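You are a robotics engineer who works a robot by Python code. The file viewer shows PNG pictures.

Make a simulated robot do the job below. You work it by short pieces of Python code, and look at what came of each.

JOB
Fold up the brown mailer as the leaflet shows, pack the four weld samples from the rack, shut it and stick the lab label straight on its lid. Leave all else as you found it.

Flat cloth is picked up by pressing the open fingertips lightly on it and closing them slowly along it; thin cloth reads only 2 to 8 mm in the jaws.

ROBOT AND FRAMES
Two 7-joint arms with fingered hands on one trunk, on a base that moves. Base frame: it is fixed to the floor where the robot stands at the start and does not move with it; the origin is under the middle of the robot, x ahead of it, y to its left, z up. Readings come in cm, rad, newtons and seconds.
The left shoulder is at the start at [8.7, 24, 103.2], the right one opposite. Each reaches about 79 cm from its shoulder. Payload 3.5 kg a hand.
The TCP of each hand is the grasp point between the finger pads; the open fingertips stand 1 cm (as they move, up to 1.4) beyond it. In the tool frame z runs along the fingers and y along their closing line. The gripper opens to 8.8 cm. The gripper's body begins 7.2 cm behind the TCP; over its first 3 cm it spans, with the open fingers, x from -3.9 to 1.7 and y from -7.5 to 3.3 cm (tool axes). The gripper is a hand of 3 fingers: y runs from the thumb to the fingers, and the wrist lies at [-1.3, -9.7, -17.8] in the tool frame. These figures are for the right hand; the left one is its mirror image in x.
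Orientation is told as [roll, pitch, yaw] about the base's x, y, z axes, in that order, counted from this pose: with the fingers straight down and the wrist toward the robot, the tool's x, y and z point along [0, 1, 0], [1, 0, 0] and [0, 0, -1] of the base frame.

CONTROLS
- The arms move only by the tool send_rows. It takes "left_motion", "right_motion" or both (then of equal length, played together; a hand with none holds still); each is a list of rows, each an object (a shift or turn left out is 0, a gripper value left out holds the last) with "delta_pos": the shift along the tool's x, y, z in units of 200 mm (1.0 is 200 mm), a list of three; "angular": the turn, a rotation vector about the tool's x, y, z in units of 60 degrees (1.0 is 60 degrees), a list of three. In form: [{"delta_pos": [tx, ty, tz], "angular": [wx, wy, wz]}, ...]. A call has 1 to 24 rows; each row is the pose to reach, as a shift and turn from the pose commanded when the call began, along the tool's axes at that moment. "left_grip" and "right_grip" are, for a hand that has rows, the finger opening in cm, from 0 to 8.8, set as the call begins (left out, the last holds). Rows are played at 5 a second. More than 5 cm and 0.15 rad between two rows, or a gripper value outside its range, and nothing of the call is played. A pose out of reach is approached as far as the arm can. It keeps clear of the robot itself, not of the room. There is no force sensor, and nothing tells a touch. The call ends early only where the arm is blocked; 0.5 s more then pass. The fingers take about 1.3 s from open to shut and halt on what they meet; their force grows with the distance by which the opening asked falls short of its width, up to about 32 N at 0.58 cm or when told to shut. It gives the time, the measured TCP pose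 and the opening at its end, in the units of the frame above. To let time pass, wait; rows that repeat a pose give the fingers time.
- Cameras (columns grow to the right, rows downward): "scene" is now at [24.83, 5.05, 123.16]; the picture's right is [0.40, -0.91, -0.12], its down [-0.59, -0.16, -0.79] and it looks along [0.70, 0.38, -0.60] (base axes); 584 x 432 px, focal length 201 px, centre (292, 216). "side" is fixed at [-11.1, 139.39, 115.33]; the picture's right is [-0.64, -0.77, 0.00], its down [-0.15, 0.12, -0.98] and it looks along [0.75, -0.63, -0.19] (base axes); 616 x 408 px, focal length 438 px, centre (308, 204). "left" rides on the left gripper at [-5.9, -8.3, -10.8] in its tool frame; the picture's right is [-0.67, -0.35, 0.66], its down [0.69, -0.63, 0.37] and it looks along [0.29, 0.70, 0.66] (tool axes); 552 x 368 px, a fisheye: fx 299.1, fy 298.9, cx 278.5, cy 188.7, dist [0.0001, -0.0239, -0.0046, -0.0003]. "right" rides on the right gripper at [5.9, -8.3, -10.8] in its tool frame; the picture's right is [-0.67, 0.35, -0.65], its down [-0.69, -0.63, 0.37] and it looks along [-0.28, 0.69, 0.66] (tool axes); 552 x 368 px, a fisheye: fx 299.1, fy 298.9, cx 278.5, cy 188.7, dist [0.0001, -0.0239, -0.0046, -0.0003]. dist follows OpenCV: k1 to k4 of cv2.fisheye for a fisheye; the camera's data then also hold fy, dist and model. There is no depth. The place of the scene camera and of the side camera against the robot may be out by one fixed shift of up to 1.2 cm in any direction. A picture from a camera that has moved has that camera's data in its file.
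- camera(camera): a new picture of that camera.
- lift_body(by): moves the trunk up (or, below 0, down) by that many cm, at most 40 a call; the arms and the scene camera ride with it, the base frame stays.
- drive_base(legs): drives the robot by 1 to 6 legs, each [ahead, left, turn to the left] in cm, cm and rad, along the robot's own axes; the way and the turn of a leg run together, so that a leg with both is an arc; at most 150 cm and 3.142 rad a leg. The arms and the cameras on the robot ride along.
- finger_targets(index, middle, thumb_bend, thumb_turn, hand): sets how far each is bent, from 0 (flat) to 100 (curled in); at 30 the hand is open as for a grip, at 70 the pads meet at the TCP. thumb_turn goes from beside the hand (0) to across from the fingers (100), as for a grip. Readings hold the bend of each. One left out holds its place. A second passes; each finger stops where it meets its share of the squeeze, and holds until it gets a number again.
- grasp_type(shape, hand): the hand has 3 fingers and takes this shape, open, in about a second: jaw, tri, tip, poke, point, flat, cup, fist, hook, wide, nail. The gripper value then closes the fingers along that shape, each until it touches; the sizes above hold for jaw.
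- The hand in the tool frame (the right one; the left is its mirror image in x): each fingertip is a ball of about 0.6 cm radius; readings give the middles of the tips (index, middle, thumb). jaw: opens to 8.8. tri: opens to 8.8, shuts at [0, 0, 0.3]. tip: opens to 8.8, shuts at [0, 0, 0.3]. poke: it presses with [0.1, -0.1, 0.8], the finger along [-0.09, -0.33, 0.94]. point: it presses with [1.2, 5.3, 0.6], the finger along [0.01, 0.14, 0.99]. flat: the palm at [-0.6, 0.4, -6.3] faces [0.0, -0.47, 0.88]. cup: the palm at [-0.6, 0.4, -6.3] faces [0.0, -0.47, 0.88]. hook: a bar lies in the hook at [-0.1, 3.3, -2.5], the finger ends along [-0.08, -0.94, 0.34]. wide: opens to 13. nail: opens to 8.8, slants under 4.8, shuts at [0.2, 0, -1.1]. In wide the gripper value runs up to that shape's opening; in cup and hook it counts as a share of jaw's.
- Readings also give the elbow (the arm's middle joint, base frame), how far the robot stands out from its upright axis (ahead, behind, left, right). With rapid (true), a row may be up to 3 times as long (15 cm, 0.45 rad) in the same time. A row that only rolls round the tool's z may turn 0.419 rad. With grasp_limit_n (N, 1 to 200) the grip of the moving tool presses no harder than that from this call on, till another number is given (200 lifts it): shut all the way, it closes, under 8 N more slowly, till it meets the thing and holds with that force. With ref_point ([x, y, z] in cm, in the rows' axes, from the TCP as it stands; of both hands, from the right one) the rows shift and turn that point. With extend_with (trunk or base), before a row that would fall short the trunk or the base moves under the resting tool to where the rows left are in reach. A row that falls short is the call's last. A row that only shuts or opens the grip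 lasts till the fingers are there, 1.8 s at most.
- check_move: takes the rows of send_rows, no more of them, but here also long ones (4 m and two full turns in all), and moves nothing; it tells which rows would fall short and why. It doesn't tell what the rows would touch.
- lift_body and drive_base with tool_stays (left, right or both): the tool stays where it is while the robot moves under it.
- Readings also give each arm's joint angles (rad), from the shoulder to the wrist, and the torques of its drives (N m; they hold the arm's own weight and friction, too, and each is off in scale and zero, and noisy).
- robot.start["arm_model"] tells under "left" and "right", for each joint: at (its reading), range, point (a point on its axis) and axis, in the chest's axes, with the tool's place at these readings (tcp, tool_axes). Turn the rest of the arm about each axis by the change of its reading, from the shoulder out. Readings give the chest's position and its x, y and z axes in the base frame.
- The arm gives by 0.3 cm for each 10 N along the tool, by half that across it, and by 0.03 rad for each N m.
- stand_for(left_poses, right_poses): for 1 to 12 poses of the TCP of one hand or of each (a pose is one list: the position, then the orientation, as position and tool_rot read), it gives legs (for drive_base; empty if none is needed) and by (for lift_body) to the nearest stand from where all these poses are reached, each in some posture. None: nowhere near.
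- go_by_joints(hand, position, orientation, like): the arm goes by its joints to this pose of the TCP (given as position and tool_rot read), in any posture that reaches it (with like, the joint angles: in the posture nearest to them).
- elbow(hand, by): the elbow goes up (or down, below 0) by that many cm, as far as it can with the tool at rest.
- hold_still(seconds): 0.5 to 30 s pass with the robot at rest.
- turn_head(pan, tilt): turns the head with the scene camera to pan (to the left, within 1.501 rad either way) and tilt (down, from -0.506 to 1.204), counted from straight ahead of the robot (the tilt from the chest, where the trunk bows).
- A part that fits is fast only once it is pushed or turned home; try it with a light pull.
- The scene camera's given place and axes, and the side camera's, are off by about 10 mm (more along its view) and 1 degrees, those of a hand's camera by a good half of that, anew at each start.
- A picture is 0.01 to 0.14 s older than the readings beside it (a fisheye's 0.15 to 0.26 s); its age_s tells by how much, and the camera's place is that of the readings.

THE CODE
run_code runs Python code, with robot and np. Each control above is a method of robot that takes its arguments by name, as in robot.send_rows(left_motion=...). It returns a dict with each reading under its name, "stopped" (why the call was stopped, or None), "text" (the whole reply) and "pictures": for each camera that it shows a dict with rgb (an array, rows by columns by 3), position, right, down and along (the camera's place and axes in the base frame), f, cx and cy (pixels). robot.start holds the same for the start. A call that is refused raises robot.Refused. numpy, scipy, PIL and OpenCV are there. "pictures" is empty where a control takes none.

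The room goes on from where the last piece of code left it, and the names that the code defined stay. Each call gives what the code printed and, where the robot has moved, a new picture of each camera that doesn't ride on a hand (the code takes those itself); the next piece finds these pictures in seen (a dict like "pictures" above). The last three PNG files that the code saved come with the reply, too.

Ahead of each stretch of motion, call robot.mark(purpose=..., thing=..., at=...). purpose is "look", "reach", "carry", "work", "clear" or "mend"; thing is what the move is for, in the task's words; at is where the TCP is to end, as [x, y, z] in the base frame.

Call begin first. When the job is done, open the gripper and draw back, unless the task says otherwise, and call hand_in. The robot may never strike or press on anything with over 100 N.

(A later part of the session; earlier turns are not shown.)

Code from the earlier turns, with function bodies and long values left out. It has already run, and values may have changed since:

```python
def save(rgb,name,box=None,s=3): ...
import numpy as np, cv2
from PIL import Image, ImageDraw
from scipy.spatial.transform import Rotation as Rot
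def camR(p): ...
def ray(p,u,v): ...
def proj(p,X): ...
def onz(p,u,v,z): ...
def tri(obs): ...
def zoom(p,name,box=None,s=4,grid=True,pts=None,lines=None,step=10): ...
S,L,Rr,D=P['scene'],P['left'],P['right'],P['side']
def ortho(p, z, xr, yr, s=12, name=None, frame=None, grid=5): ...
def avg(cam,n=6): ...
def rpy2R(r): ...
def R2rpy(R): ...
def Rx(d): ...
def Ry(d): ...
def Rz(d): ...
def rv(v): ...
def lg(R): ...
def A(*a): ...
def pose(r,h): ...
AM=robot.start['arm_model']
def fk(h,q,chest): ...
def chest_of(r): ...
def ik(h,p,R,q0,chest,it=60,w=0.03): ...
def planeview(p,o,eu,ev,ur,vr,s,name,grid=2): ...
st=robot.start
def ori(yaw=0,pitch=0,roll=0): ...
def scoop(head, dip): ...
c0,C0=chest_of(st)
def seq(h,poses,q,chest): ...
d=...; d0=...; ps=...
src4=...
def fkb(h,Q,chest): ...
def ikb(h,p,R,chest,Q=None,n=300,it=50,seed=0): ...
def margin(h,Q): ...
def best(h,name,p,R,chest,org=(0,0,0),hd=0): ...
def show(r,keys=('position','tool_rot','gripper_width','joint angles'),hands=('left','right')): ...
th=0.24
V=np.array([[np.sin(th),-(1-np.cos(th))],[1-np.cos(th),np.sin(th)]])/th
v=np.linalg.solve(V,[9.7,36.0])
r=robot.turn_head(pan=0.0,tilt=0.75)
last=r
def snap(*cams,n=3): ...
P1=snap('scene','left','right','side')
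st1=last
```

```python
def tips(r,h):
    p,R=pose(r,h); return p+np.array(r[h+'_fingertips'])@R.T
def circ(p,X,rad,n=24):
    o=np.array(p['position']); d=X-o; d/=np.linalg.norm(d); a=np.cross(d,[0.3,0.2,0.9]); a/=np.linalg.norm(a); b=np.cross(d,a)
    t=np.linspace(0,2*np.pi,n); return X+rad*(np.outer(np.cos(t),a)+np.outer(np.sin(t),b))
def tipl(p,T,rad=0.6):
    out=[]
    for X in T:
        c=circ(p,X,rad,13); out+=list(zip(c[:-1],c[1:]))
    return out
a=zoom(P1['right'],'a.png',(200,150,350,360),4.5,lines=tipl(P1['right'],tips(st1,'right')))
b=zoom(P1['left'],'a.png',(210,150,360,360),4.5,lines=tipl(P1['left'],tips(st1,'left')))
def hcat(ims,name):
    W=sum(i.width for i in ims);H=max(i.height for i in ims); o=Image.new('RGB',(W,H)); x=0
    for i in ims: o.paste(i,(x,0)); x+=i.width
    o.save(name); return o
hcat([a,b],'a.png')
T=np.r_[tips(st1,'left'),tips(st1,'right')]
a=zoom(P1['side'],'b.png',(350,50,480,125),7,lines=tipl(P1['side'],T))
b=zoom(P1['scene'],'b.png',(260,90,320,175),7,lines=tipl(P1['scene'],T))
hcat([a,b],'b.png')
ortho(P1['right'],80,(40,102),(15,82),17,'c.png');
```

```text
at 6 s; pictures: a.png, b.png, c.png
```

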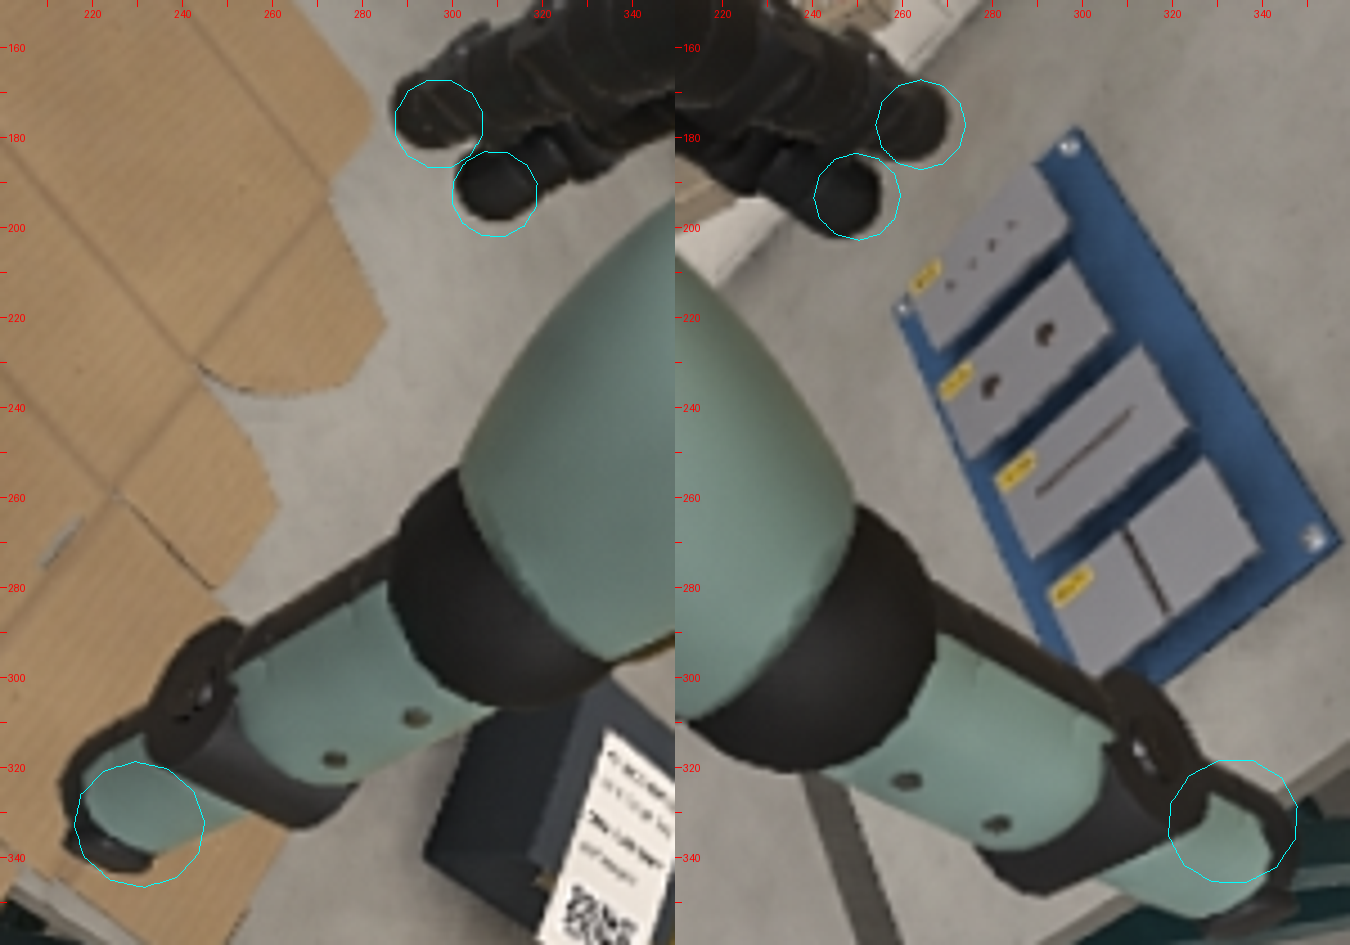

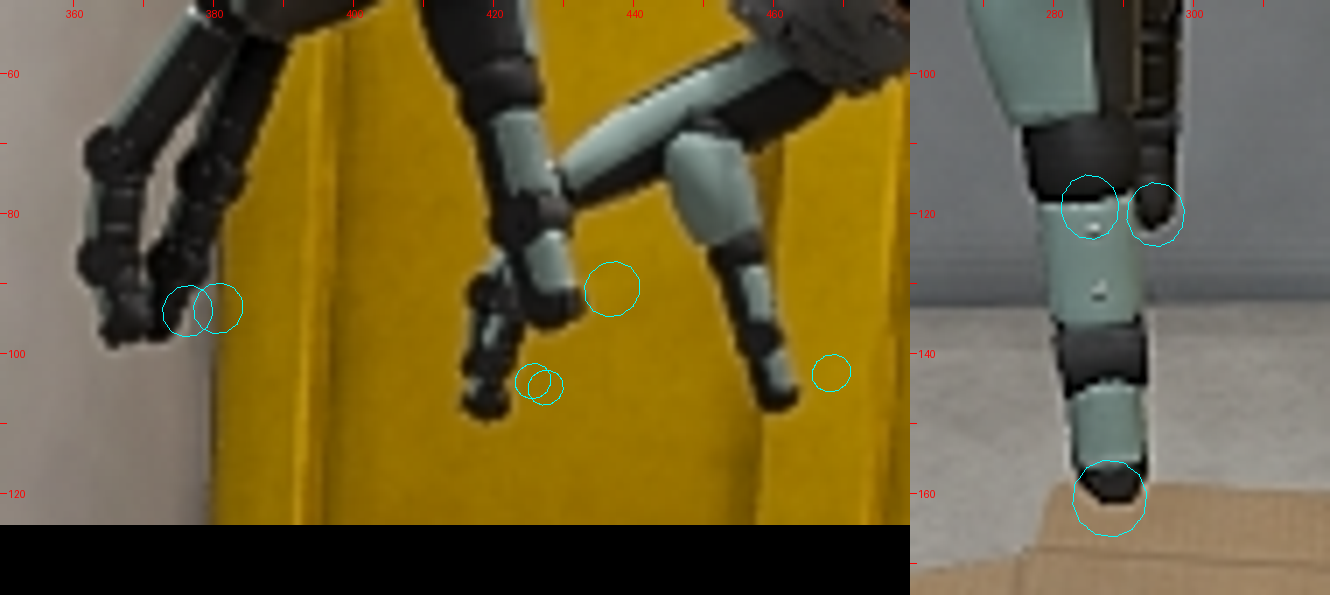

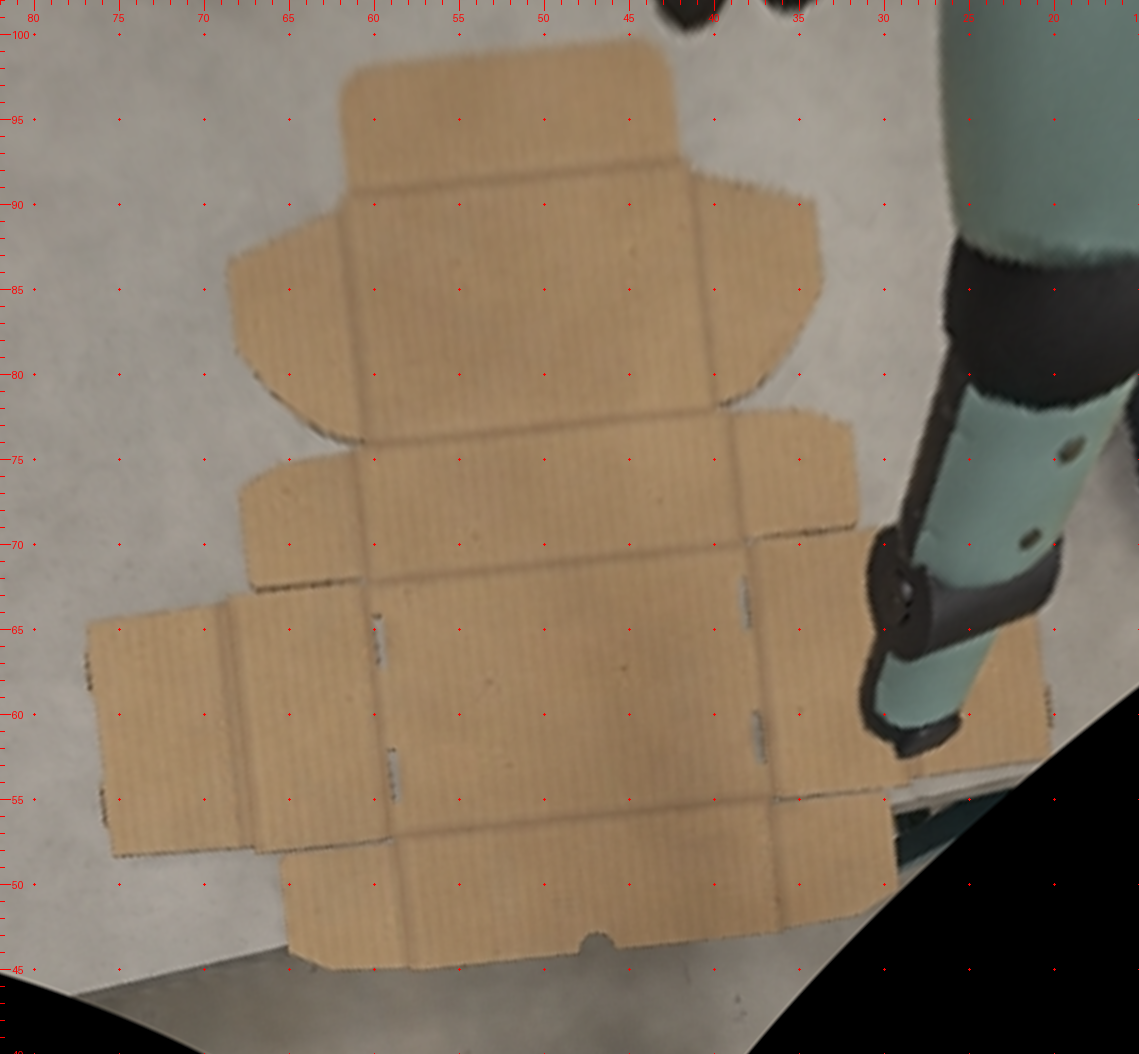

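```python
src5=r'''
from scipy.optimize import least_squares
CAL={c:np.zeros(6) for c in('scene','side','left','right')}; CAL['shift']=np.zeros(3)
def cal(p,c,C=None):
    C=C or CAL; q=dict(p); R=camR(p); e=C[c]
    q['position']=np.array(p['position'])+R@e[:3]+(C['shift'] if c in('scene','side') else 0)
    R=R@rv(e[3:]); q['right'],q['down'],q['along']=R.T; return q
def patch(p,X,half=2.2,s=10):
    t=np.arange(-half,half+1e-6,1/s); U,V=np.meshgrid(t,t,indexing='ij')
    q=proj(p,np.c_[X[0]+U.ravel(),X[1]+V.ravel(),np.full(U.size,X[2])]).astype(np.float32)
    im=np.asarray(p['rgb']).astype(np.float32); Hh,Ww=im.shape[:2]
    if q.min()<1 or q[:,0].max()>Ww-2 or q[:,1].max()>Hh-2: return None
    g=cv2.remap(im,q[:,0].reshape(U.shape),q[:,1].reshape(U.shape),cv2.INTER_CUBIC)
    return cv2.GaussianBlur(((g[...,0]-g[...,2])/(g.sum(-1)+60)).astype(np.float32),(0,0),1.5)
def match(pref,p,X,Xg=None,rng=1.6,half=2.0):
    Xg=X if Xg is None else Xg
    a=patch(pref,X,half); b=patch(p,Xg,half+rng)
    if a is None or b is None: return None
    m=cv2.matchTemplate(b,a,cv2.TM_CCOEFF_NORMED); i,j=np.unravel_index(m.argmax(),m.shape)
    if min(i,j)==0 or i==m.shape[0]-1 or j==m.shape[1]-1: return None
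    di=0.5*(m[i-1,j]-m[i+1,j])/(m[i-1,j]-2*m[i,j]+m[i+1,j]); dj=0.5*(m[i,j-1]-m[i,j+1])/(m[i,j-1]-2*m[i,j]+m[i,j+1])
    return proj(p,Xg+A((i+di)/10-rng,(j+dj)/10-rng,0))[0], m.max()
'''
open('h5.py','w').write(src5); exec(src5)
F=[(65.4,76.9),(51.7,75.3),(66.9,67.6),(73.8,67.5),(86.8,68.4),(81.3,68.0),(75.8,62.5),(97.6,61.5),(99.3,43.2),(89.8,61.8),(92.3,41.8),(90.2,34),(78.2,38),(77.2,32.2),(64.4,59.7),(56.5,58.8),(66.6,38.1),(58.7,37.4),(46.8,46.9),(45.6,64),(49.3,29.8),(52,65.4)]
views={'R1':('right',P1['right']),'L1':('left',P1['left']),'S1':('scene',P1['scene']),'S0':('scene',S),'L0':('left',L),'R0':('right',Rr),'D':('side',P1['side'])}
zz={'R1':80,'L1':80,'S1':79.2,'S0':79.3,'L0':80,'R0':80,'D':79.3}
off={'S1':(0.8,0.3),'S0':(1,0.5),'D':(1.2,0.3)}
OBS=[]
for i,(x,y) in enumerate(F):
    X=A(x,y,80); OBS.append(('R1',i,proj(P1['right'],X)[0],1.0)); row=[]
    for v,(c,p) in views.items():
        if v=='R1': continue
        o=off.get(v,(0,0)); m=match(P1['right'],p,X,A(x+o[0],y+o[1],zz[v]))
        if m and m[1]>0.86: OBS.append((v,i,m[0],m[1])); row.append(v)
    print(i,row)
# fingertip observations (view, world point, pixel, sigma)
TL,TR=tips(st1,'left'),tips(st1,'right')
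TIP=[('R1',TR[0],(294.8,174.0),1.5),('R1',TR[1],(309.8,189.8),1.5),('R1',TR[2],(226.5,326.5),3),
     ('L1',TL[0],(260.8,176.3),1.5),('L1',TL[1],(246.2,193.3),1.5),('L1',TL[2],(334,339),3),
     ('D',TL[2],(427.6,92),0.8),('D',TR[2],(460.2,105.7),0.8),('D',TL[1],(367.3,95.3),0.8),('D',TL[0],(372.3,95),0.8),('D',TR[0],(417.8,106.3),1.0),
     ('S1',TR[2],(288,156.5),1.2),('S1',TR[1],(294.3,118.5),1.2),
     ('S0',tips(st,'left')[2],(92.5,236.5),1.5),('S0',tips(st,'right')[2],(423.5,274.5),2.5)]
def unpack(x):
    C={c:x[6*i:6*i+6] for i,c in enumerate(('scene','side','left','right'))}; C['shift']=x[24:27]; return C,x[27],x[28:].reshape(-1,2)
def res(x):
    C,z,XY=unpack(x); cv={v:cal(p,c,C) for v,(c,p) in views.items()}; r=[]
    for v,i,uv,w in OBS: r+=list((proj(cv[v],[*XY[i],z])[0]-uv)/0.6)
    for v,X,uv,sg in TIP: r+=list((proj(cv[v],X)[0]-uv)/sg)
    for c,s_ in (('scene',1),('side',1),('left',.55),('right',.55)): r+=list(C[c][:3]/(0.6*s_))+list(C[c][3:]/(0.011*s_))
    r+=list(C['shift']/0.6); return np.array(r)
sol=least_squares(res,np.r_[np.zeros(27),80,np.array(F).ravel()],loss='soft_l1')
CAL,ZB,XY=unpack(sol.x); 
np.set_printoptions(precision=3); print(CAL,ZB); 
cov=np.linalg.inv(sol.jac.T@sol.jac); print('sd z',cov[27,27]**.5,'sd xy',np.sqrt(np.diag(cov))[28:32])
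rr=res(sol.x); n=len(OBS)*2; e=rr[:n].reshape(-1,2)*0.6
for v in views: print(v,np.sqrt(np.mean([np.sum(e[k]**2) for k,o in enumerate(OBS) if o[0]==v])))
print(rr[n:n+2*len(TIP)].reshape(-1,2).T); np.set_printoptions(precision=2)
```

```text
0 ['L1', 'S1', 'S0', 'D']
1 ['L1', 'S1', 'S0', 'L0', 'D']
2 ['L1', 'S1', 'S0', 'D']
3 ['L1', 'S1', 'S0', 'D']
4 ['L1', 'S1', 'S0', 'D']
5 ['L1', 'S1', 'S0', 'L0', 'D']
6 ['L1', 'S1', 'S0', 'L0']
7 ['L1', 'S1', 'S0', 'D']
8 ['S1', 'S0', 'D']
9 ['L1', 'S1', 'S0', 'D']
10 ['S1', 'S0', 'L0', 'D']
11 ['S1', 'S0', 'L0', 'R0', 'D']
12 ['L1', 'S1', 'S0', 'L0', 'R0', 'D']
13 ['L1', 'S1', 'S0', 'L0', 'R0', 'D']
14 ['L1', 'S1', 'L0']
15 ['L1', 'S1']
16 ['L1', 'S1', 'L0', 'R0']
17 ['S1', 'L0', 'R0']
18 ['S1', 'S0', 'L0']
19 ['L1', 'S1', 'S0']
20 []
21 ['L1', 'S1', 'S0', 'D']
{'scene': array([-0.491,  0.441, -0.842, -0.   ,  0.008,  0.02 ]), 'side': array([ 0.092, -0.01 ,  0.873,  0.003,  0.011, -0.004]), 'left': array([ 0.198,  0.143,  0.813,  0.007, -0.005,  0.003]), 'right': array([ 0.17 ,  0.056, -0.214, -0.008, -0.007, -0.005]), 'shift': array([-0.788, -0.246,  0.143])} 79.9748637457924
sd z 0.11498742108838873 sd xy [0.176 0.139 0.15  0.122]
R1 0.2812089074395146
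L1 0.30629959730665834
S1 0.2567478230618495
S0 0.49280314697647837
L0 1.3544786060079985
R0 0.3349389271605932
D 0.3308512335344922
[[ 0.97  -0.858  0.675  0.504  0.55   0.068  0.221  0.146  0.122 -0.574  0.179  0.875 -0.476 -0.724 -0.912]
 [-0.158 -0.311 -0.05   0.015 -0.095  0.437  0.851 -0.884  0.114  0.046 -0.481 -0.547 -0.243  0.554  0.275]]
at 6 s; pictures: none, as the robot has not moved
```

```python
CV={v:cal(p,c) for v,(c,p) in views.items()}
print(XY[14:18]); ctr=XY[14:18].mean(0); dv=(XY[14]+XY[15]-XY[16]-XY[17])/2; ang=np.degrees(np.arctan2(-dv[0],dv[1])); print(ctr,ang)
def frame(o,a): 
    o=np.array(o,float); R=Rz(a); return lambda W: np.asarray(W,float)@R.T+o
B0=frame((ctr[0],ctr[1],0),ang)
ortho(CV['R1'],ZB,(-18,40),(-31,31),20,'a.png',frame=B0)
ortho(CV['S1'],ZB-0.2,(-20,45),(-60,75),10,'b.png',frame=B0);
```

```text
[[63.71 59.33]
 [55.85 58.44]
 [65.98 37.81]
 [58.07 37.07]]
[60.9  48.16] 5.972354903692403
at 6 s; pictures: a.png, b.png
```

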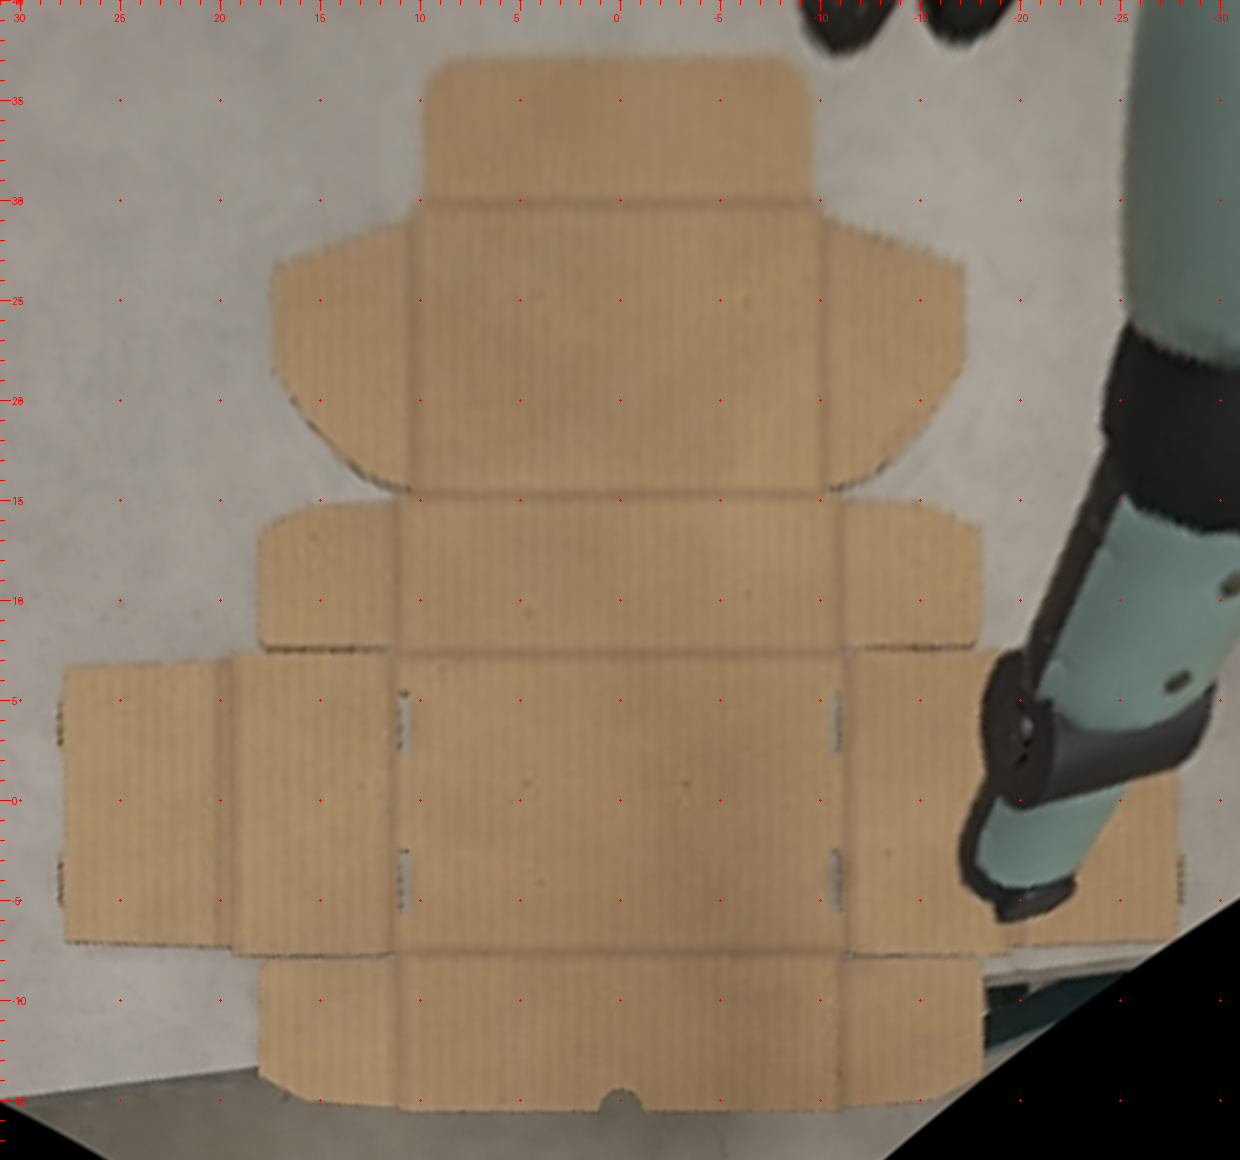

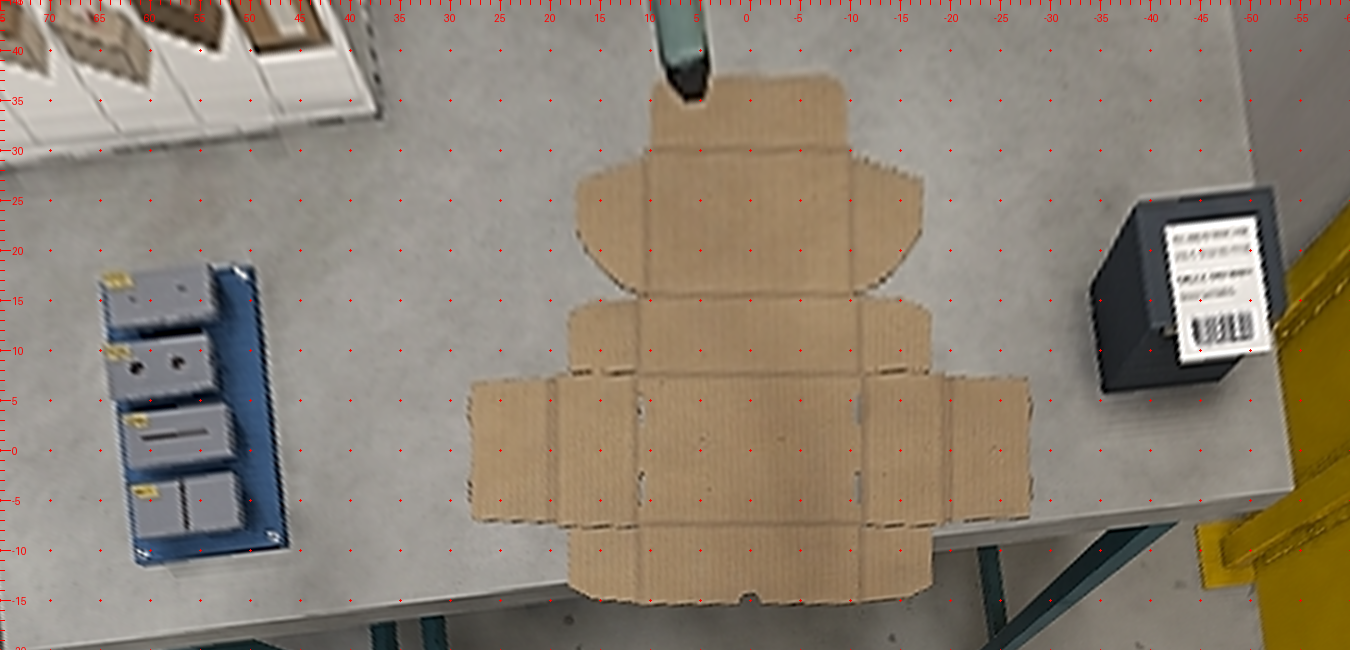

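```python
src6=r'''
from scipy.spatial.transform import Slerp, RotationSpline
from scipy.interpolate import CubicSpline, PchipInterpolator
HX,HY,HH,LL,LW,TH=7.43,11.4,8.0,14.55,10.35,0.2
def T4(R=np.eye(3),t=(0,0,0)):
    M=np.eye(4);M[:3,:3]=R;M[:3,3]=t;return M
def hinge(pt,axis,deg):
    R=rv(np.array(axis,float)*np.radians(deg)); pt=np.array(pt,float); return T4(R,pt-R@pt)
XB=HX+HH; XL=XB+LL
PAN={'base':(None,None,None,[(-HX,-HY),(-HX,HY),(HX,HY),(HX,-HY)]),
 'front':('base',(-HX,0,0),(0,1,0),[(-HX,-11.05),(-HX,11.05),(-XB,11.05),(-XB,-11.05)]),
 'back':('base',(HX,0,0),(0,-1,0),[(HX,-11.05),(HX,11.05),(XB,11.05),(XB,-11.05)]),
 'lid':('back',(XB,0,0),(0,-1,0),[(XB,-LW),(XB,LW),(XL,LW),(XL,-LW)]),
 'flap':('lid',(XL,0,0),(0,-1,0),[(XL,-9.85),(XL,9.85),(XL+6.2,9.6),(XL+7.25,8.5),(XL+7.25,-8.5),(XL+6.2,-9.6)])}
for nm,s in(('L',1),('R',-1)):
    ear=[(HX+.3,11.05),(HX+.3,18.1),(13.6,18.1),(14.9,15.6),(15.1,11.05)]
    PAN['eF'+nm]=('front',(0,s*11.05,0),(s,0,0),[(-x,s*y) for x,y in ear])
    PAN['eB'+nm]=('back',(0,s*11.05,0),(s,0,0),[(x,s*y) for x,y in ear])
    PAN['d'+nm]=('lid',(0,s*LW,0),(s,0,0),[(x,s*y) for x,y in[(15.6,LW),(16.4,12.8),(18.5,15.1),(21.6,17.3),(26.8,17.3),(29.3,LW)]])
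    PAN['s'+nm]=('base',(0,s*HY,0),(s,0,0),[(-7.55,s*HY),(-7.55,s*19.4),(7.55,s*19.4),(7.55,s*HY)])
    PAN['b'+nm]=('s'+nm,(0,s*19.4,0),(s,0,0),[(-7.2,s*19.4),(-7.2,s*20.05),(7.2,s*20.05),(7.2,s*19.4)])
    PAN['i'+nm]=('b'+nm,(0,s*20.05,0),(s,0,0),[(-7.2,s*20.05),(-6.85,s*27.75),(6.85,s*27.75),(7.2,s*20.05)])
def blankT(ang,M0):
    out={'base':M0}
    def get(k):
        if k not in out:
            par,pt,ax,_=PAN[k]; out[k]=get(par)@hinge(pt,ax,ang.get(k,0))
        return out[k]
    for k in PAN: get(k)
    return out
def ap(M,X): return np.asarray(X,float)@M[:3,:3].T+M[:3,3]
def blankL(ang,M0,only=None):
    Ts=blankT(ang,M0); out=[]
    for k,(a,b,c,poly) in PAN.items():
        if only and k not in only: continue
        V=ap(Ts[k],[(x,y,0) for x,y in poly]); out+=list(zip(V,np.roll(V,-1,0)))
    return out
def polydist(P,poly):
    poly=np.array(poly,float); a=poly; b=np.roll(poly,-1,0); d=b-a
    w=P[:,None,:2]-a; t=np.clip((w*d).sum(-1)/(d*d).sum(-1),0,1); e=np.linalg.norm(w-t[...,None]*d,axis=-1).min(1)
    cr=d[:,0]*w[...,1]-d[:,1]*w[...,0]; ins=(cr>=0).all(1)|(cr<=0).all(1)
    return np.hypot(np.where(ins,0,e),P[:,2])-TH/2
def seg(a,b,r0,r1,n): return [(*(np.array(a)+(np.array(b)-np.array(a))*t),r0+(r1-r0)*t) for t in np.linspace(0,1,n)]
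def hand(h,w=8.8,wt=None):
    wt=w if wt is None else wt
    def sw(p,piv,deg):
        return np.array(piv)+Rx(deg)@(np.array(p)-np.array(piv))
    S=[];N=[]
    def add(n,s): S.extend(s); N.extend([n]*len(s))
    f=(8.8-w)/8.8; ft=(8.8-wt)/8.8
    im=(0.7,2.4,-6.5); it=A(0.5,4.92-4.32*f,0.17+0.13*f+1.4*f*(1-f)); ip=(np.array(im)+it)/2+A(0,0.9*f,0)
    add('index',seg(im,ip,.8,.75,6)+seg(ip,it,.75,.58,7))
    mm=(-1.3,2.6,-6.8); mt=A(-0.87,4.99-4.39*f,0.33+1.4*f*(1-f)); mp=(np.array(mm)+mt)/2+A(0,1.15,-0.45+0.7*f)
    add('middle',seg(mm,mp,.8,.75,6)+seg(mp,mt,.75,.58,7))
    tb=(0.6,-2.6,-7.0); tt=A(0,-5.03+4.33*ft,0.11+0.2*ft+1.2*ft*(1-ft)); tp=(np.array(tb)+tt)/2+A(0,-0.9*ft,0)
    add('thumb',seg(tb,tp,1.25,.9,6)+seg(tp,tt,.8,.6,7))
    add('palm',seg((0.6,-3.2,-9.6),(0.7,2,-7),1.3,1,7)+seg((-2.2,-3.2,-9.6),(-1.3,2,-7.2),1.3,1,7)+seg((-0.7,-3.2,-9.6),(-0.3,2,-7.1),1.4,1,7))
    c=A(-1.3,-4.9,-11.6); u=A(1,0,0); v=A(0,.8,-.6)
    add('ring',[(*(c+2.6*(np.cos(t)*u+np.sin(t)*v)),1.4) for t in np.arange(12)*np.pi/6])
    add('wrist',seg(c+A(0,-1.5,-2),(-1.3,-9.7,-17.8),3.4,4.3,4))
    add('cam',[(6.2,-8.9,-11.4,1.7)]+seg((5.5,-8.5,-11.5),(2,-6,-11.6),.7,.7,4)+[(4.5,-8.5,-13.3,.6)])
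    S=np.array(S)
    if h=='left': S[:,0]*=-1
    return S,np.array(N)
def handW(h,p,R,w=8.8,wt=None):
    S,N=hand(h,w,wt); return S[:,:3]@R.T+p,S[:,3],N
def clear(h,p,R,w,ang,M0,thr=1.0,wt=None,only=None):
    C,r,N=handW(h,p,R,w,wt); Ts=blankT(ang,M0); out={}
    for k,(a,b,c,poly) in PAN.items():
        if only and k not in only: continue
        d=polydist(ap(np.linalg.inv(Ts[k]),C),poly)-r; i=d.argmin()
        if d[i]<thr: out[k]=(round(float(d[i]),2),str(N[i]))
    if only is None:
        Ct=ap(np.linalg.inv(TT),C); dx=np.maximum(-Ct[:,0],0); dz=np.maximum(np.maximum(Ct[:,2],-3.6-Ct[:,2]),0); d=np.hypot(dx,dz)-r; i=d.argmin()
        if d[i]<thr: out['table']=(round(float(d[i]),2),str(N[i]))
    return out
def handgap(a,b):
    C1,r1,N1=handW('left',*a); C2,r2,N2=handW('right',*b)
    d=np.linalg.norm(C1[:,None]-C2[None],axis=-1)-r1[:,None]-r2[None]; i,j=np.unravel_index(d.argmin(),d.shape); return round(float(d[i,j]),1),str(N1[i]),str(N2[j])
CMD={}
def sync(r,hands=('left','right')):
    for h in hands: CMD[h]=pose(r,h)
def dense(way,smooth=True,n=400):
    P=np.array([w[0] for w in way]); Rs=Rot.from_matrix([w[1] for w in way])
    dl=np.maximum(np.linalg.norm(np.diff(P,axis=0),axis=1)/4.6,(Rs[1:]*Rs[:-1].inv()).magnitude()/0.14)+1e-4
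    s=np.r_[0,np.cumsum(dl)]; t=np.linspace(0,s[-1],n)
    if smooth and len(way)>2: return PchipInterpolator(s,P)(t),RotationSpline(s,Rs)(t)
    return np.array([np.interp(t,s,P[:,i]) for i in range(3)]).T,Slerp(s,Rs)(t)
def path(h,way,n=None,v=4.4,wv=0.135,smooth=True,start=None,ease=True):
    P,Rs=dense([start or CMD[h]]+list(way),smooth)
    dl=np.maximum(np.linalg.norm(np.diff(P,axis=0),axis=1)/v,(Rs[1:]*Rs[:-1].inv()).magnitude()/wv); s=np.r_[0,np.cumsum(dl)]
    if n is None: n=max(1,int(np.ceil(s[-1]+(1.0 if ease and s[-1]>2 else 0))))
    wts=np.ones(n)
    if ease and n>=4: wts[0]=wts[-1]=0.5
    t=np.cumsum(wts)/wts.sum()*s[-1]; idx=np.interp(t,s,np.arange(len(s)))
    sl=Slerp(np.arange(len(s)),Rs)(np.clip(idx,0,len(s)-1)).as_matrix()
    return [(np.array([np.interp(i,np.arange(len(s)),P[:,k]) for k in range(3)]),R) for i,R in zip(idx,sl)]
def rows(h,ps,start=None):
    p0,R_=start or CMD[h]
    return [{'delta_pos':[float(x) for x in R_.T@(p-p0)/20],'angular':[float(x) for x in lg(R_.T@R)/(np.pi/3)]} for p,R in ps]
def chk(left=None,right=None):
    kw={}
    if left: kw['left_motion']=rows('left',left)
    if right: kw['right_motion']=rows('right',right)
    r=robot.check_move(**kw); print(r['text']); return r
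def err(r,h):
    p,R=pose(r,h); return p-CMD[h][0], np.degrees(lg(R@CMD[h][1].T))
def go(left=None,right=None,lg_=None,rg=None,quiet=False,**kw):
    global last
    n=max(len(left or []),len(right or [])); ps={}
    for h,x in(('left',left),('right',right)):
        if x: ps[h]=list(x)+[x[-1]]*(n-len(x))
    nc=int(np.ceil(n/24)); sz=int(np.ceil(n/nc))
    for i in range(0,n,sz):
        k=dict(kw)
        for h in ps: k[h+'_motion']=rows(h,ps[h][i:i+sz])
        if i==0 and lg_ is not None: k['left_grip']=lg_
        if i==0 and rg is not None: k['right_grip']=rg
        r=robot.send_rows(**k); last=r
        for h in ps: CMD[h]=ps[h][i:i+sz][-1]
        if r['stopped']:
            print('STOPPED',r['text']); 
            for h in ps: print(h,'off by',*err(r,h))
            sync(r,ps.keys()); return r
    if not quiet:
        extra=[l for l in r['text'].split('\n') if l.split(':')[0] not in st]
        if extra: print('TEXT',extra)
        for h in ps: print(h,'t',r['clock'],'err',*err(r,h),'w',r[h+'_gripper_width'],'q',r[h+'_joint angles'],'tips',r[h+'_fingertips'])
    return r
'''
open('h6.py','w').write(src6); exec(src6)
c_=B0(A(-0.1,0,0)); MB=T4(Rz(ang),(c_[0],c_[1],ZB-0.1))
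e_=B0(A(-10.97,0,0)); TT=T4(Rz(13.5),(e_[0],e_[1],ZB-0.2))
print(MB,TT); print('robot in T',ap(np.linalg.inv(TT),[9.48,36.27,0]))
for z in (76,80,84): print(z,ap(np.linalg.inv(TT),onz(CV['S1'],290,349,z)),ap(np.linalg.inv(TT),onz(CV['D'],522,256,z)))
C_,r_,N_=handW('left',*pose(st1,'left')); C2,r2,N2=handW('right',*pose(st1,'right'))
ln=[]
for X,rad in zip(np.r_[C_,C2],np.r_[r_,r2]): ln+=tipl(CV['D'],[X],rad)
zoom(CV['D'],'a.png',(350,0,530,125),7,lines=ln)
zoom(CV['S1'],'b.png',(20,120,490,300),3,lines=blankL({},MB)+[(ap(TT,[0,-55,0]),ap(TT,[0,75,0]))]);
```

```text
[[ 0.99 -0.1   0.   60.8 ]
 [ 0.1   0.99  0.   48.15]
 [ 0.    0.    1.   79.87]
 [ 0.    0.    0.    1.  ]] [[ 0.97 -0.23  0.   49.99]
 [ 0.23  0.97  0.   47.02]
 [ 0.    0.    1.   79.77]
 [ 0.    0.    0.    1.  ]]
robot in T [-41.9   -1.   -79.77]
76 [-21.58   0.11  -3.77] [-16.79 -34.71  -3.77]
80 [-21.94   0.06   0.23] [-18.97 -20.67   0.23]
84 [-22.31   0.02   4.23] [-21.15  -6.63   4.23]
at 6 s; pictures: a.png, b.png
```

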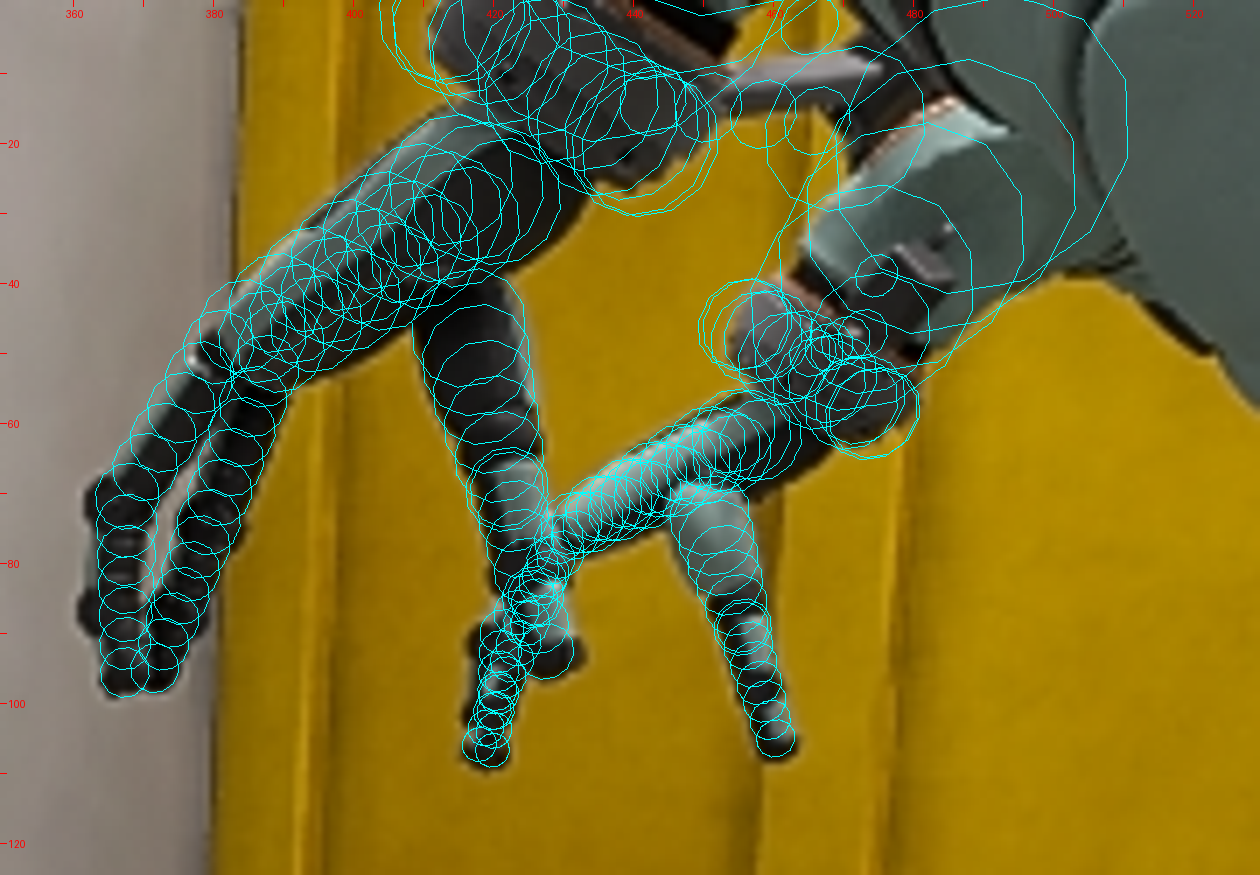

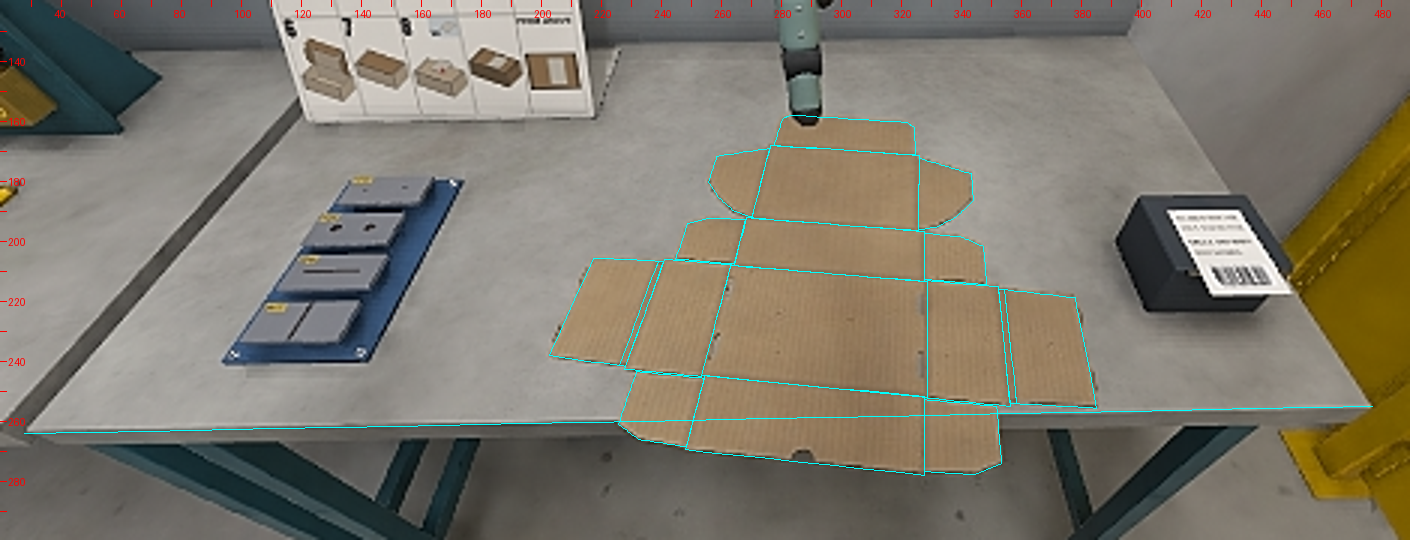

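```python
src7=r'''
def inB(M,p,R): return ap(M,p),M[:3,:3]@R
def at(M,pt,R,ref): return inB(M,np.array(pt,float)-R@np.array(ref,float),R)
def touch(h,p,R,w,ang,M0,only,n,lo=0.0,hi=5.0,gap=0.0,wt=None):
    # back the hand off along n until it just touches the named panels
    def d(s):
        c=clear(h,p+n*s,R,w,ang,M0,thr=99,only=only,wt=wt); return min(v[0] for v in c.values())
    s=hi
    while s>lo and d(s)>gap: s-=0.05
    return p+n*s,R
def trace(h,ps,q,chest,every=1,pr=True):
    out=[]
    for i,(p,R) in enumerate(ps):
        q,ep,er,pts=ik(h,p,R,q,chest,it=25,w=0.02); out.append(q)
        if pr and (i%every==0 or i==len(ps)-1): print('   ',i,'e %.1f %.2f'%(ep,er),q,'m %.2f'%margin(h,q),'elb',ap(np.linalg.inv(TT),pts[3]).round(0),'wr',ap(np.linalg.inv(TT),pts[5]).round(0))
    return out
def fam(h,p,R,chest,qref,k=1):
    Q,pts=ikb(h,p,R,chest,n=500); c=np.linalg.norm((Q-qref)*A(1,1,1,1,1,1,.5),axis=1); j=np.argsort(c)[:k]; return Q[j[0]]
def jpath(h,q0,q1,chest):
    Q=np.linspace(q0,q1,9); p,R,pts,ax=fkb(h,Q,chest); Ti=np.linalg.inv(TT)
    for a,b in zip(p,pts): print('    tcp',ap(Ti,a).round(0),'wr',ap(Ti,b[5]).round(0),'elb',ap(Ti,b[3]).round(0))
'''
open('h7.py','w').write(src7); exec(src7)
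sync(last); CH=chest_of(last)
MID={'right':A(-0.87,4.99,0.33),'left':A(0.87,4.99,0.33)}
def fw_pose(t,r=5.8,y=-4.0):
    c,s=np.cos(np.radians(t)),np.sin(np.radians(t)); e=A(-c,0,s); n=A(-s,0,-c)
    R=ori(np.interp(t,[0,110],[62,50]),np.interp(t,[0,110],[-60,-35]))
    p,R=at(MB,A(-HX,y,0)+r*e,R,MID['right'])
    return touch('right',p,R,8.8,{'front':t},MB,['front','eFR'],MB[:3,:3]@n)
HOLD=inB(MB,A(1.6,5,0.9),ori(-90,1))
for t in (-15,0,15,30,45,60,75,90,105,120):
    p,R=fw_pose(t); print(t,ap(np.linalg.inv(MB),p+R@MID['right']),clear('right',p,R,8.8,{'front':t},MB,1.5),clear('left',*HOLD,8.8,{'front':t},MB,1.5),handgap((*HOLD,8.8),(p,R,8.8)))
preR=at(MB,A(-21,-15,12),ori(62,-50),MID['right']); preL=inB(MB,A(1.6,5,11),ori(-90,1))
qR=fam('right',*preR,CH,A(.2,.6,-.2,2,1.8,-1,-1)); qL=fam('left',*preL,CH,A(1.0,.7,-.7,1.5,1.8,-1.4,-.3)); print(qR,qL)
jpath('right',last['right_joint angles'],qR,CH); print(); jpath('left',last['left_joint angles'],qL,CH)
trace('right',path('right',[at(MB,A(-19,-10,-2),ori(62,-60),MID['right'])]+[fw_pose(t) for t in range(-15,111,15)],start=preR),qR,CH)
trace('left',[HOLD],qL,CH);
```

```text
-15 [-12.23  -4.    -4.5 ] {'front': (-0.04, 'middle'), 'eFR': (0.27, 'middle'), 'table': (1.45, 'middle')} {'base': (-0.2, 'middle'), 'sL': (0.93, 'thumb'), 'table': (0.0, 'middle')} (13.7, 'index', 'middle')
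0 [-13.23  -4.    -2.8 ] {'front': (-0.02, 'middle'), 'eFR': (0.91, 'middle')} {'base': (-0.2, 'middle'), 'sL': (0.93, 'thumb'), 'table': (0.0, 'middle')} (14.1, 'index', 'middle')
15 [-13.69  -4.    -0.96] {'front': (-0.02, 'middle'), 'eFR': (1.43, 'middle')} {'base': (-0.2, 'middle'), 'sL': (0.93, 'thumb'), 'table': (0.0, 'middle')} (14.3, 'index', 'middle')
30 [-13.5   -4.     1.08] {'front': (-0.0, 'middle')} {'base': (-0.2, 'middle'), 'sL': (0.93, 'thumb'), 'table': (0.0, 'middle')} (14.0, 'index', 'middle')
45 [-12.52  -4.     3.11] {'front': (-0.02, 'middle')} {'base': (-0.2, 'middle'), 'sL': (0.93, 'thumb'), 'table': (0.0, 'middle')} (13.1, 'index', 'middle')
60 [-11.07  -4.     4.6 ] {'front': (0.0, 'middle')} {'base': (-0.2, 'middle'), 'sL': (0.93, 'thumb'), 'table': (0.0, 'middle')} (11.9, 'index', 'middle')
75 [-9.56 -4.    5.43] {'front': (-0.03, 'middle')} {'base': (-0.2, 'middle'), 'sL': (0.93, 'thumb'), 'table': (0.0, 'middle')} (10.6, 'index', 'middle')
90 [-8.08 -4.    5.8 ] {'front': (-0.03, 'middle')} {'base': (-0.2, 'middle'), 'sL': (0.93, 'thumb'), 'table': (0.0, 'middle')} (9.3, 'index', 'middle')
105 [-6.56 -4.    5.77] {'front': (-0.03, 'middle')} {'base': (-0.2, 'middle'), 'sL': (0.93, 'thumb'), 'table': (0.0, 'middle')} (8.1, 'index', 'middle')
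120 [-5.09 -4.    5.35] {'front': (-0.03, 'middle'), 'table': (0.93, 'thumb')} {'base': (-0.2, 'middle'), 'sL': (0.93, 'thumb'), 'table': (0.0, 'middle')} (6.8, 'index', 'middle')
[-0.54  0.48 -0.03  2.41  2.04 -0.85 -1.16] [ 1.22  0.53 -0.75  1.22  2.08 -1.67 -0.45]
    tcp [-2. -1. 39.] wr [-11.  -2.  57.] elb [-14. -30.  59.]
    tcp [-12.   5.  31.] wr [-8. -3. 50.] elb [ -8. -31.  50.]
    tcp [-20.   8.  35.] wr [-6. -5. 43.] elb [ -6. -33.  40.]
    tcp [-17.   8.  42.] wr [-5. -8. 37.] elb [ -7. -36.  30.]
    tcp [-7.  4. 44.] wr [ -5. -12.  31.] elb [-12. -38.  20.]
    tcp [ 2. -2. 35.] wr [ -7. -17.  25.] elb [-20. -39.  13.]
    tcp [ 4. -9. 22.] wr [-11. -22.  19.] elb [-31. -40.   9.]
    tcp [ -4. -13.  12.] wr [-17. -28.  15.] elb [-43. -40.   9.]
    tcp [-15. -16.   8.] wr [-25. -33.  12.] elb [-53. -38.  13.]

    tcp [-7. 36. 40.] wr [-17.  37.  58.] elb [-35.  52.  42.]
    tcp [-5. 40. 37.] wr [-15.  44.  55.] elb [-35.  53.  37.]
    tcp [-3. 42. 33.] wr [-12.  49.  50.] elb [-33.  53.  32.]
    tcp [ 1. 41. 28.] wr [-7. 50. 44.] elb [-30.  52.  27.]
    tcp [ 5. 37. 23.] wr [-1. 49. 38.] elb [-26.  49.  24.]
    tcp [ 9. 30. 18.] wr [ 6. 43. 33.] elb [-20.  46.  22.]
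    tcp [12. 21. 15.] wr [11. 34. 30.] elb [-15.  41.  21.]
    tcp [13. 12. 13.] wr [15. 24. 29.] elb [-11.  36.  22.]
    tcp [13.  3. 11.] wr [15. 12. 29.] elb [-7. 30. 25.]
    0 e 0.0 0.00 [-0.53  0.41 -0.04  2.33  2.09 -0.92 -1.25] m 0.19 elb [-54. -36.  12.] wr [-25. -33.  10.]
    1 e 0.0 0.00 [-0.5   0.28 -0.06  2.15  2.19 -1.05 -1.41] m 0.37 elb [-53. -33.  10.] wr [-25. -32.   5.]
    2 e 0.0 0.00 [-0.45  0.16 -0.05  1.95  2.27 -1.18 -1.53] m 0.56 elb [-52. -29.   8.] wr [-24. -30.  -0.]
    3 e 0.0 0.00 [-0.37  0.06 -0.03  1.75  2.31 -1.29 -1.63] m 0.46 elb [-49. -26.   7.] wr [-23. -28.  -5.]
    4 e 0.0 0.00 [-0.27 -0.01 -0.03  1.63  2.26 -1.28 -1.68] m 0.39 elb [-46. -25.   6.] wr [-20. -26.  -7.]
    5 e 0.0 0.00 [-0.15 -0.05 -0.03  1.51  2.21 -1.23 -1.71] m 0.35 elb [-42. -24.   5.] wr [-17. -24.  -8.]
    6 e 0.0 0.00 [-0.17 -0.04 -0.08  1.59  2.16 -1.15 -1.67] m 0.36 elb [-43. -24.   5.] wr [-16. -23.  -6.]
    7 e 0.0 0.00 [-0.24  0.06 -0.21  1.88  1.86 -0.86 -1.44] m 0.46 elb [-45. -26.   5.] wr [-17. -22.   1.]
    8 e 0.0 0.00 [-0.17  0.18 -0.3   2.07  1.4  -0.69 -0.95] m 0.44 elb [-43. -30.   5.] wr [-16. -21.   7.]
    9 e 0.0 0.00 [-0.08  0.16 -0.28  2.14  1.04 -0.83 -0.5 ] m 0.38 elb [-41. -29.   5.] wr [-14. -21.  11.]
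    10 e 0.0 0.00 [-0.02  0.16 -0.28  2.14  0.93 -0.9  -0.33] m 0.38 elb [-39. -29.   4.] wr [-12. -20.  12.]
    0 e 0.0 0.00 [ 1.08  0.41 -0.72  1.06  1.9  -1.57 -0.68] m 0.81 elb [-9. 28. 20.] wr [15. 12. 19.]
at 6 s; pictures: none, as the robot has not moved
```

```python
def gbj(h,pR,like):
    global last
    r=robot.go_by_joints(hand=h,position=[float(x) for x in pR[0]],orientation=[float(x) for x in R2rpy(pR[1])],like=[float(x) for x in like])
    last=r; CMD[h]=pR; print(h,r['stopped'],r['clock'],'err',*err(r,h),r[h+'_joint angles'],'elbow',ap(np.linalg.inv(TT),r[h+'_elbow'])); return r
preR=at(MB,A(-17.5,-8,11),ori(62,-55),MID['right'])
qR=fam('right',*preR,CH,A(-.1,.7,-.3,2,1.8,-.8,-1)); print(qR); jpath('right',last['right_joint angles'],qR,CH)
robot.mark(purpose='reach',thing='front wall of the brown mailer',at=[float(x) for x in preR[0]])
r=gbj('right',preR,qR)
```

```text
[-0.31  0.43 -0.29  2.28  1.86 -0.64 -1.22]
    tcp [-2. -1. 39.] wr [-11.  -2.  57.] elb [-14. -30.  59.]
    tcp [-11.   4.  31.] wr [-8. -2. 50.] elb [ -9. -31.  51.]
    tcp [-19.   8.  33.] wr [-6. -4. 43.] elb [ -6. -32.  42.]
    tcp [-18.   9.  39.] wr [-5. -6. 37.] elb [ -6. -34.  31.]
    tcp [-10.   7.  42.] wr [-5. -9. 30.] elb [-10. -36.  22.]
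    tcp [ 0.  3. 36.] wr [ -6. -13.  24.] elb [-17. -37.  14.]
    tcp [ 3. -2. 24.] wr [ -9. -17.  18.] elb [-26. -38.   9.]
    tcp [-1. -6. 13.] wr [-14. -22.  13.] elb [-37. -38.   7.]
    tcp [-10.  -9.   7.] wr [-21. -26.   9.] elb [-48. -37.   9.]
right None 11.5 err [-0.03  0.01  0.04] [-0.2  -0.2  -0.05] [-0.316, 0.457, -0.298, 2.288, 1.868, -0.611, -1.234] elbow [-47.04 -37.52   9.13]
at 12 s; pictures: scene, side
```

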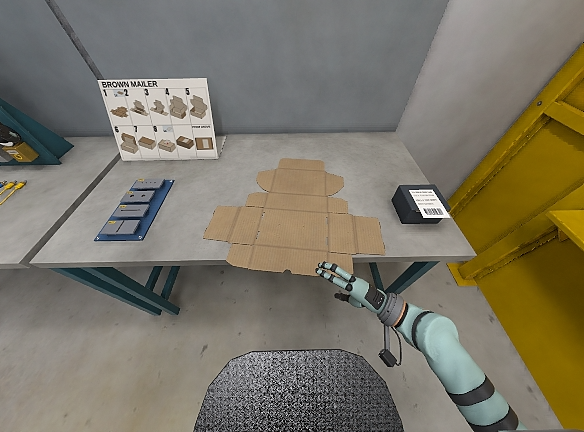

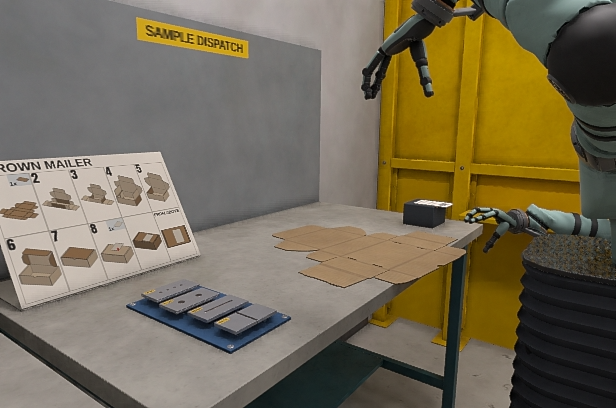

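```python
preL=inB(MB,A(1.6,5,8),ori(-90,1)); CH=chest_of(last)
qL=fam('left',*preL,CH,A(1.2,.7,-.9,1.2,2.0,-1.5,-.4)); print(qL)
robot.mark(purpose='reach',thing='base of the brown mailer',at=[float(x) for x in HOLD[0]])
r=gbj('left',preL,qL)
P2=snap('left','right','scene','side'); st2=last
zoom(cal(P2['left'],'left'),'a.png',None,2.5,lines=blankL({},MB))
zoom(cal(P2['right'],'right'),'b.png',None,2.5,lines=blankL({},MB));
```

```text
[ 1.22  0.56 -0.87  1.19  2.1  -1.54 -0.55]
left None 15.2 err [-0.03  0.05 -0.01] [ 0.09 -0.05 -0.2 ] [1.213, 0.559, -0.86, 1.218, 2.087, -1.548, -0.532] elbow [-7.33 30.35 24.59]
at 15 s; pictures: scene, side, a.png, b.png
```

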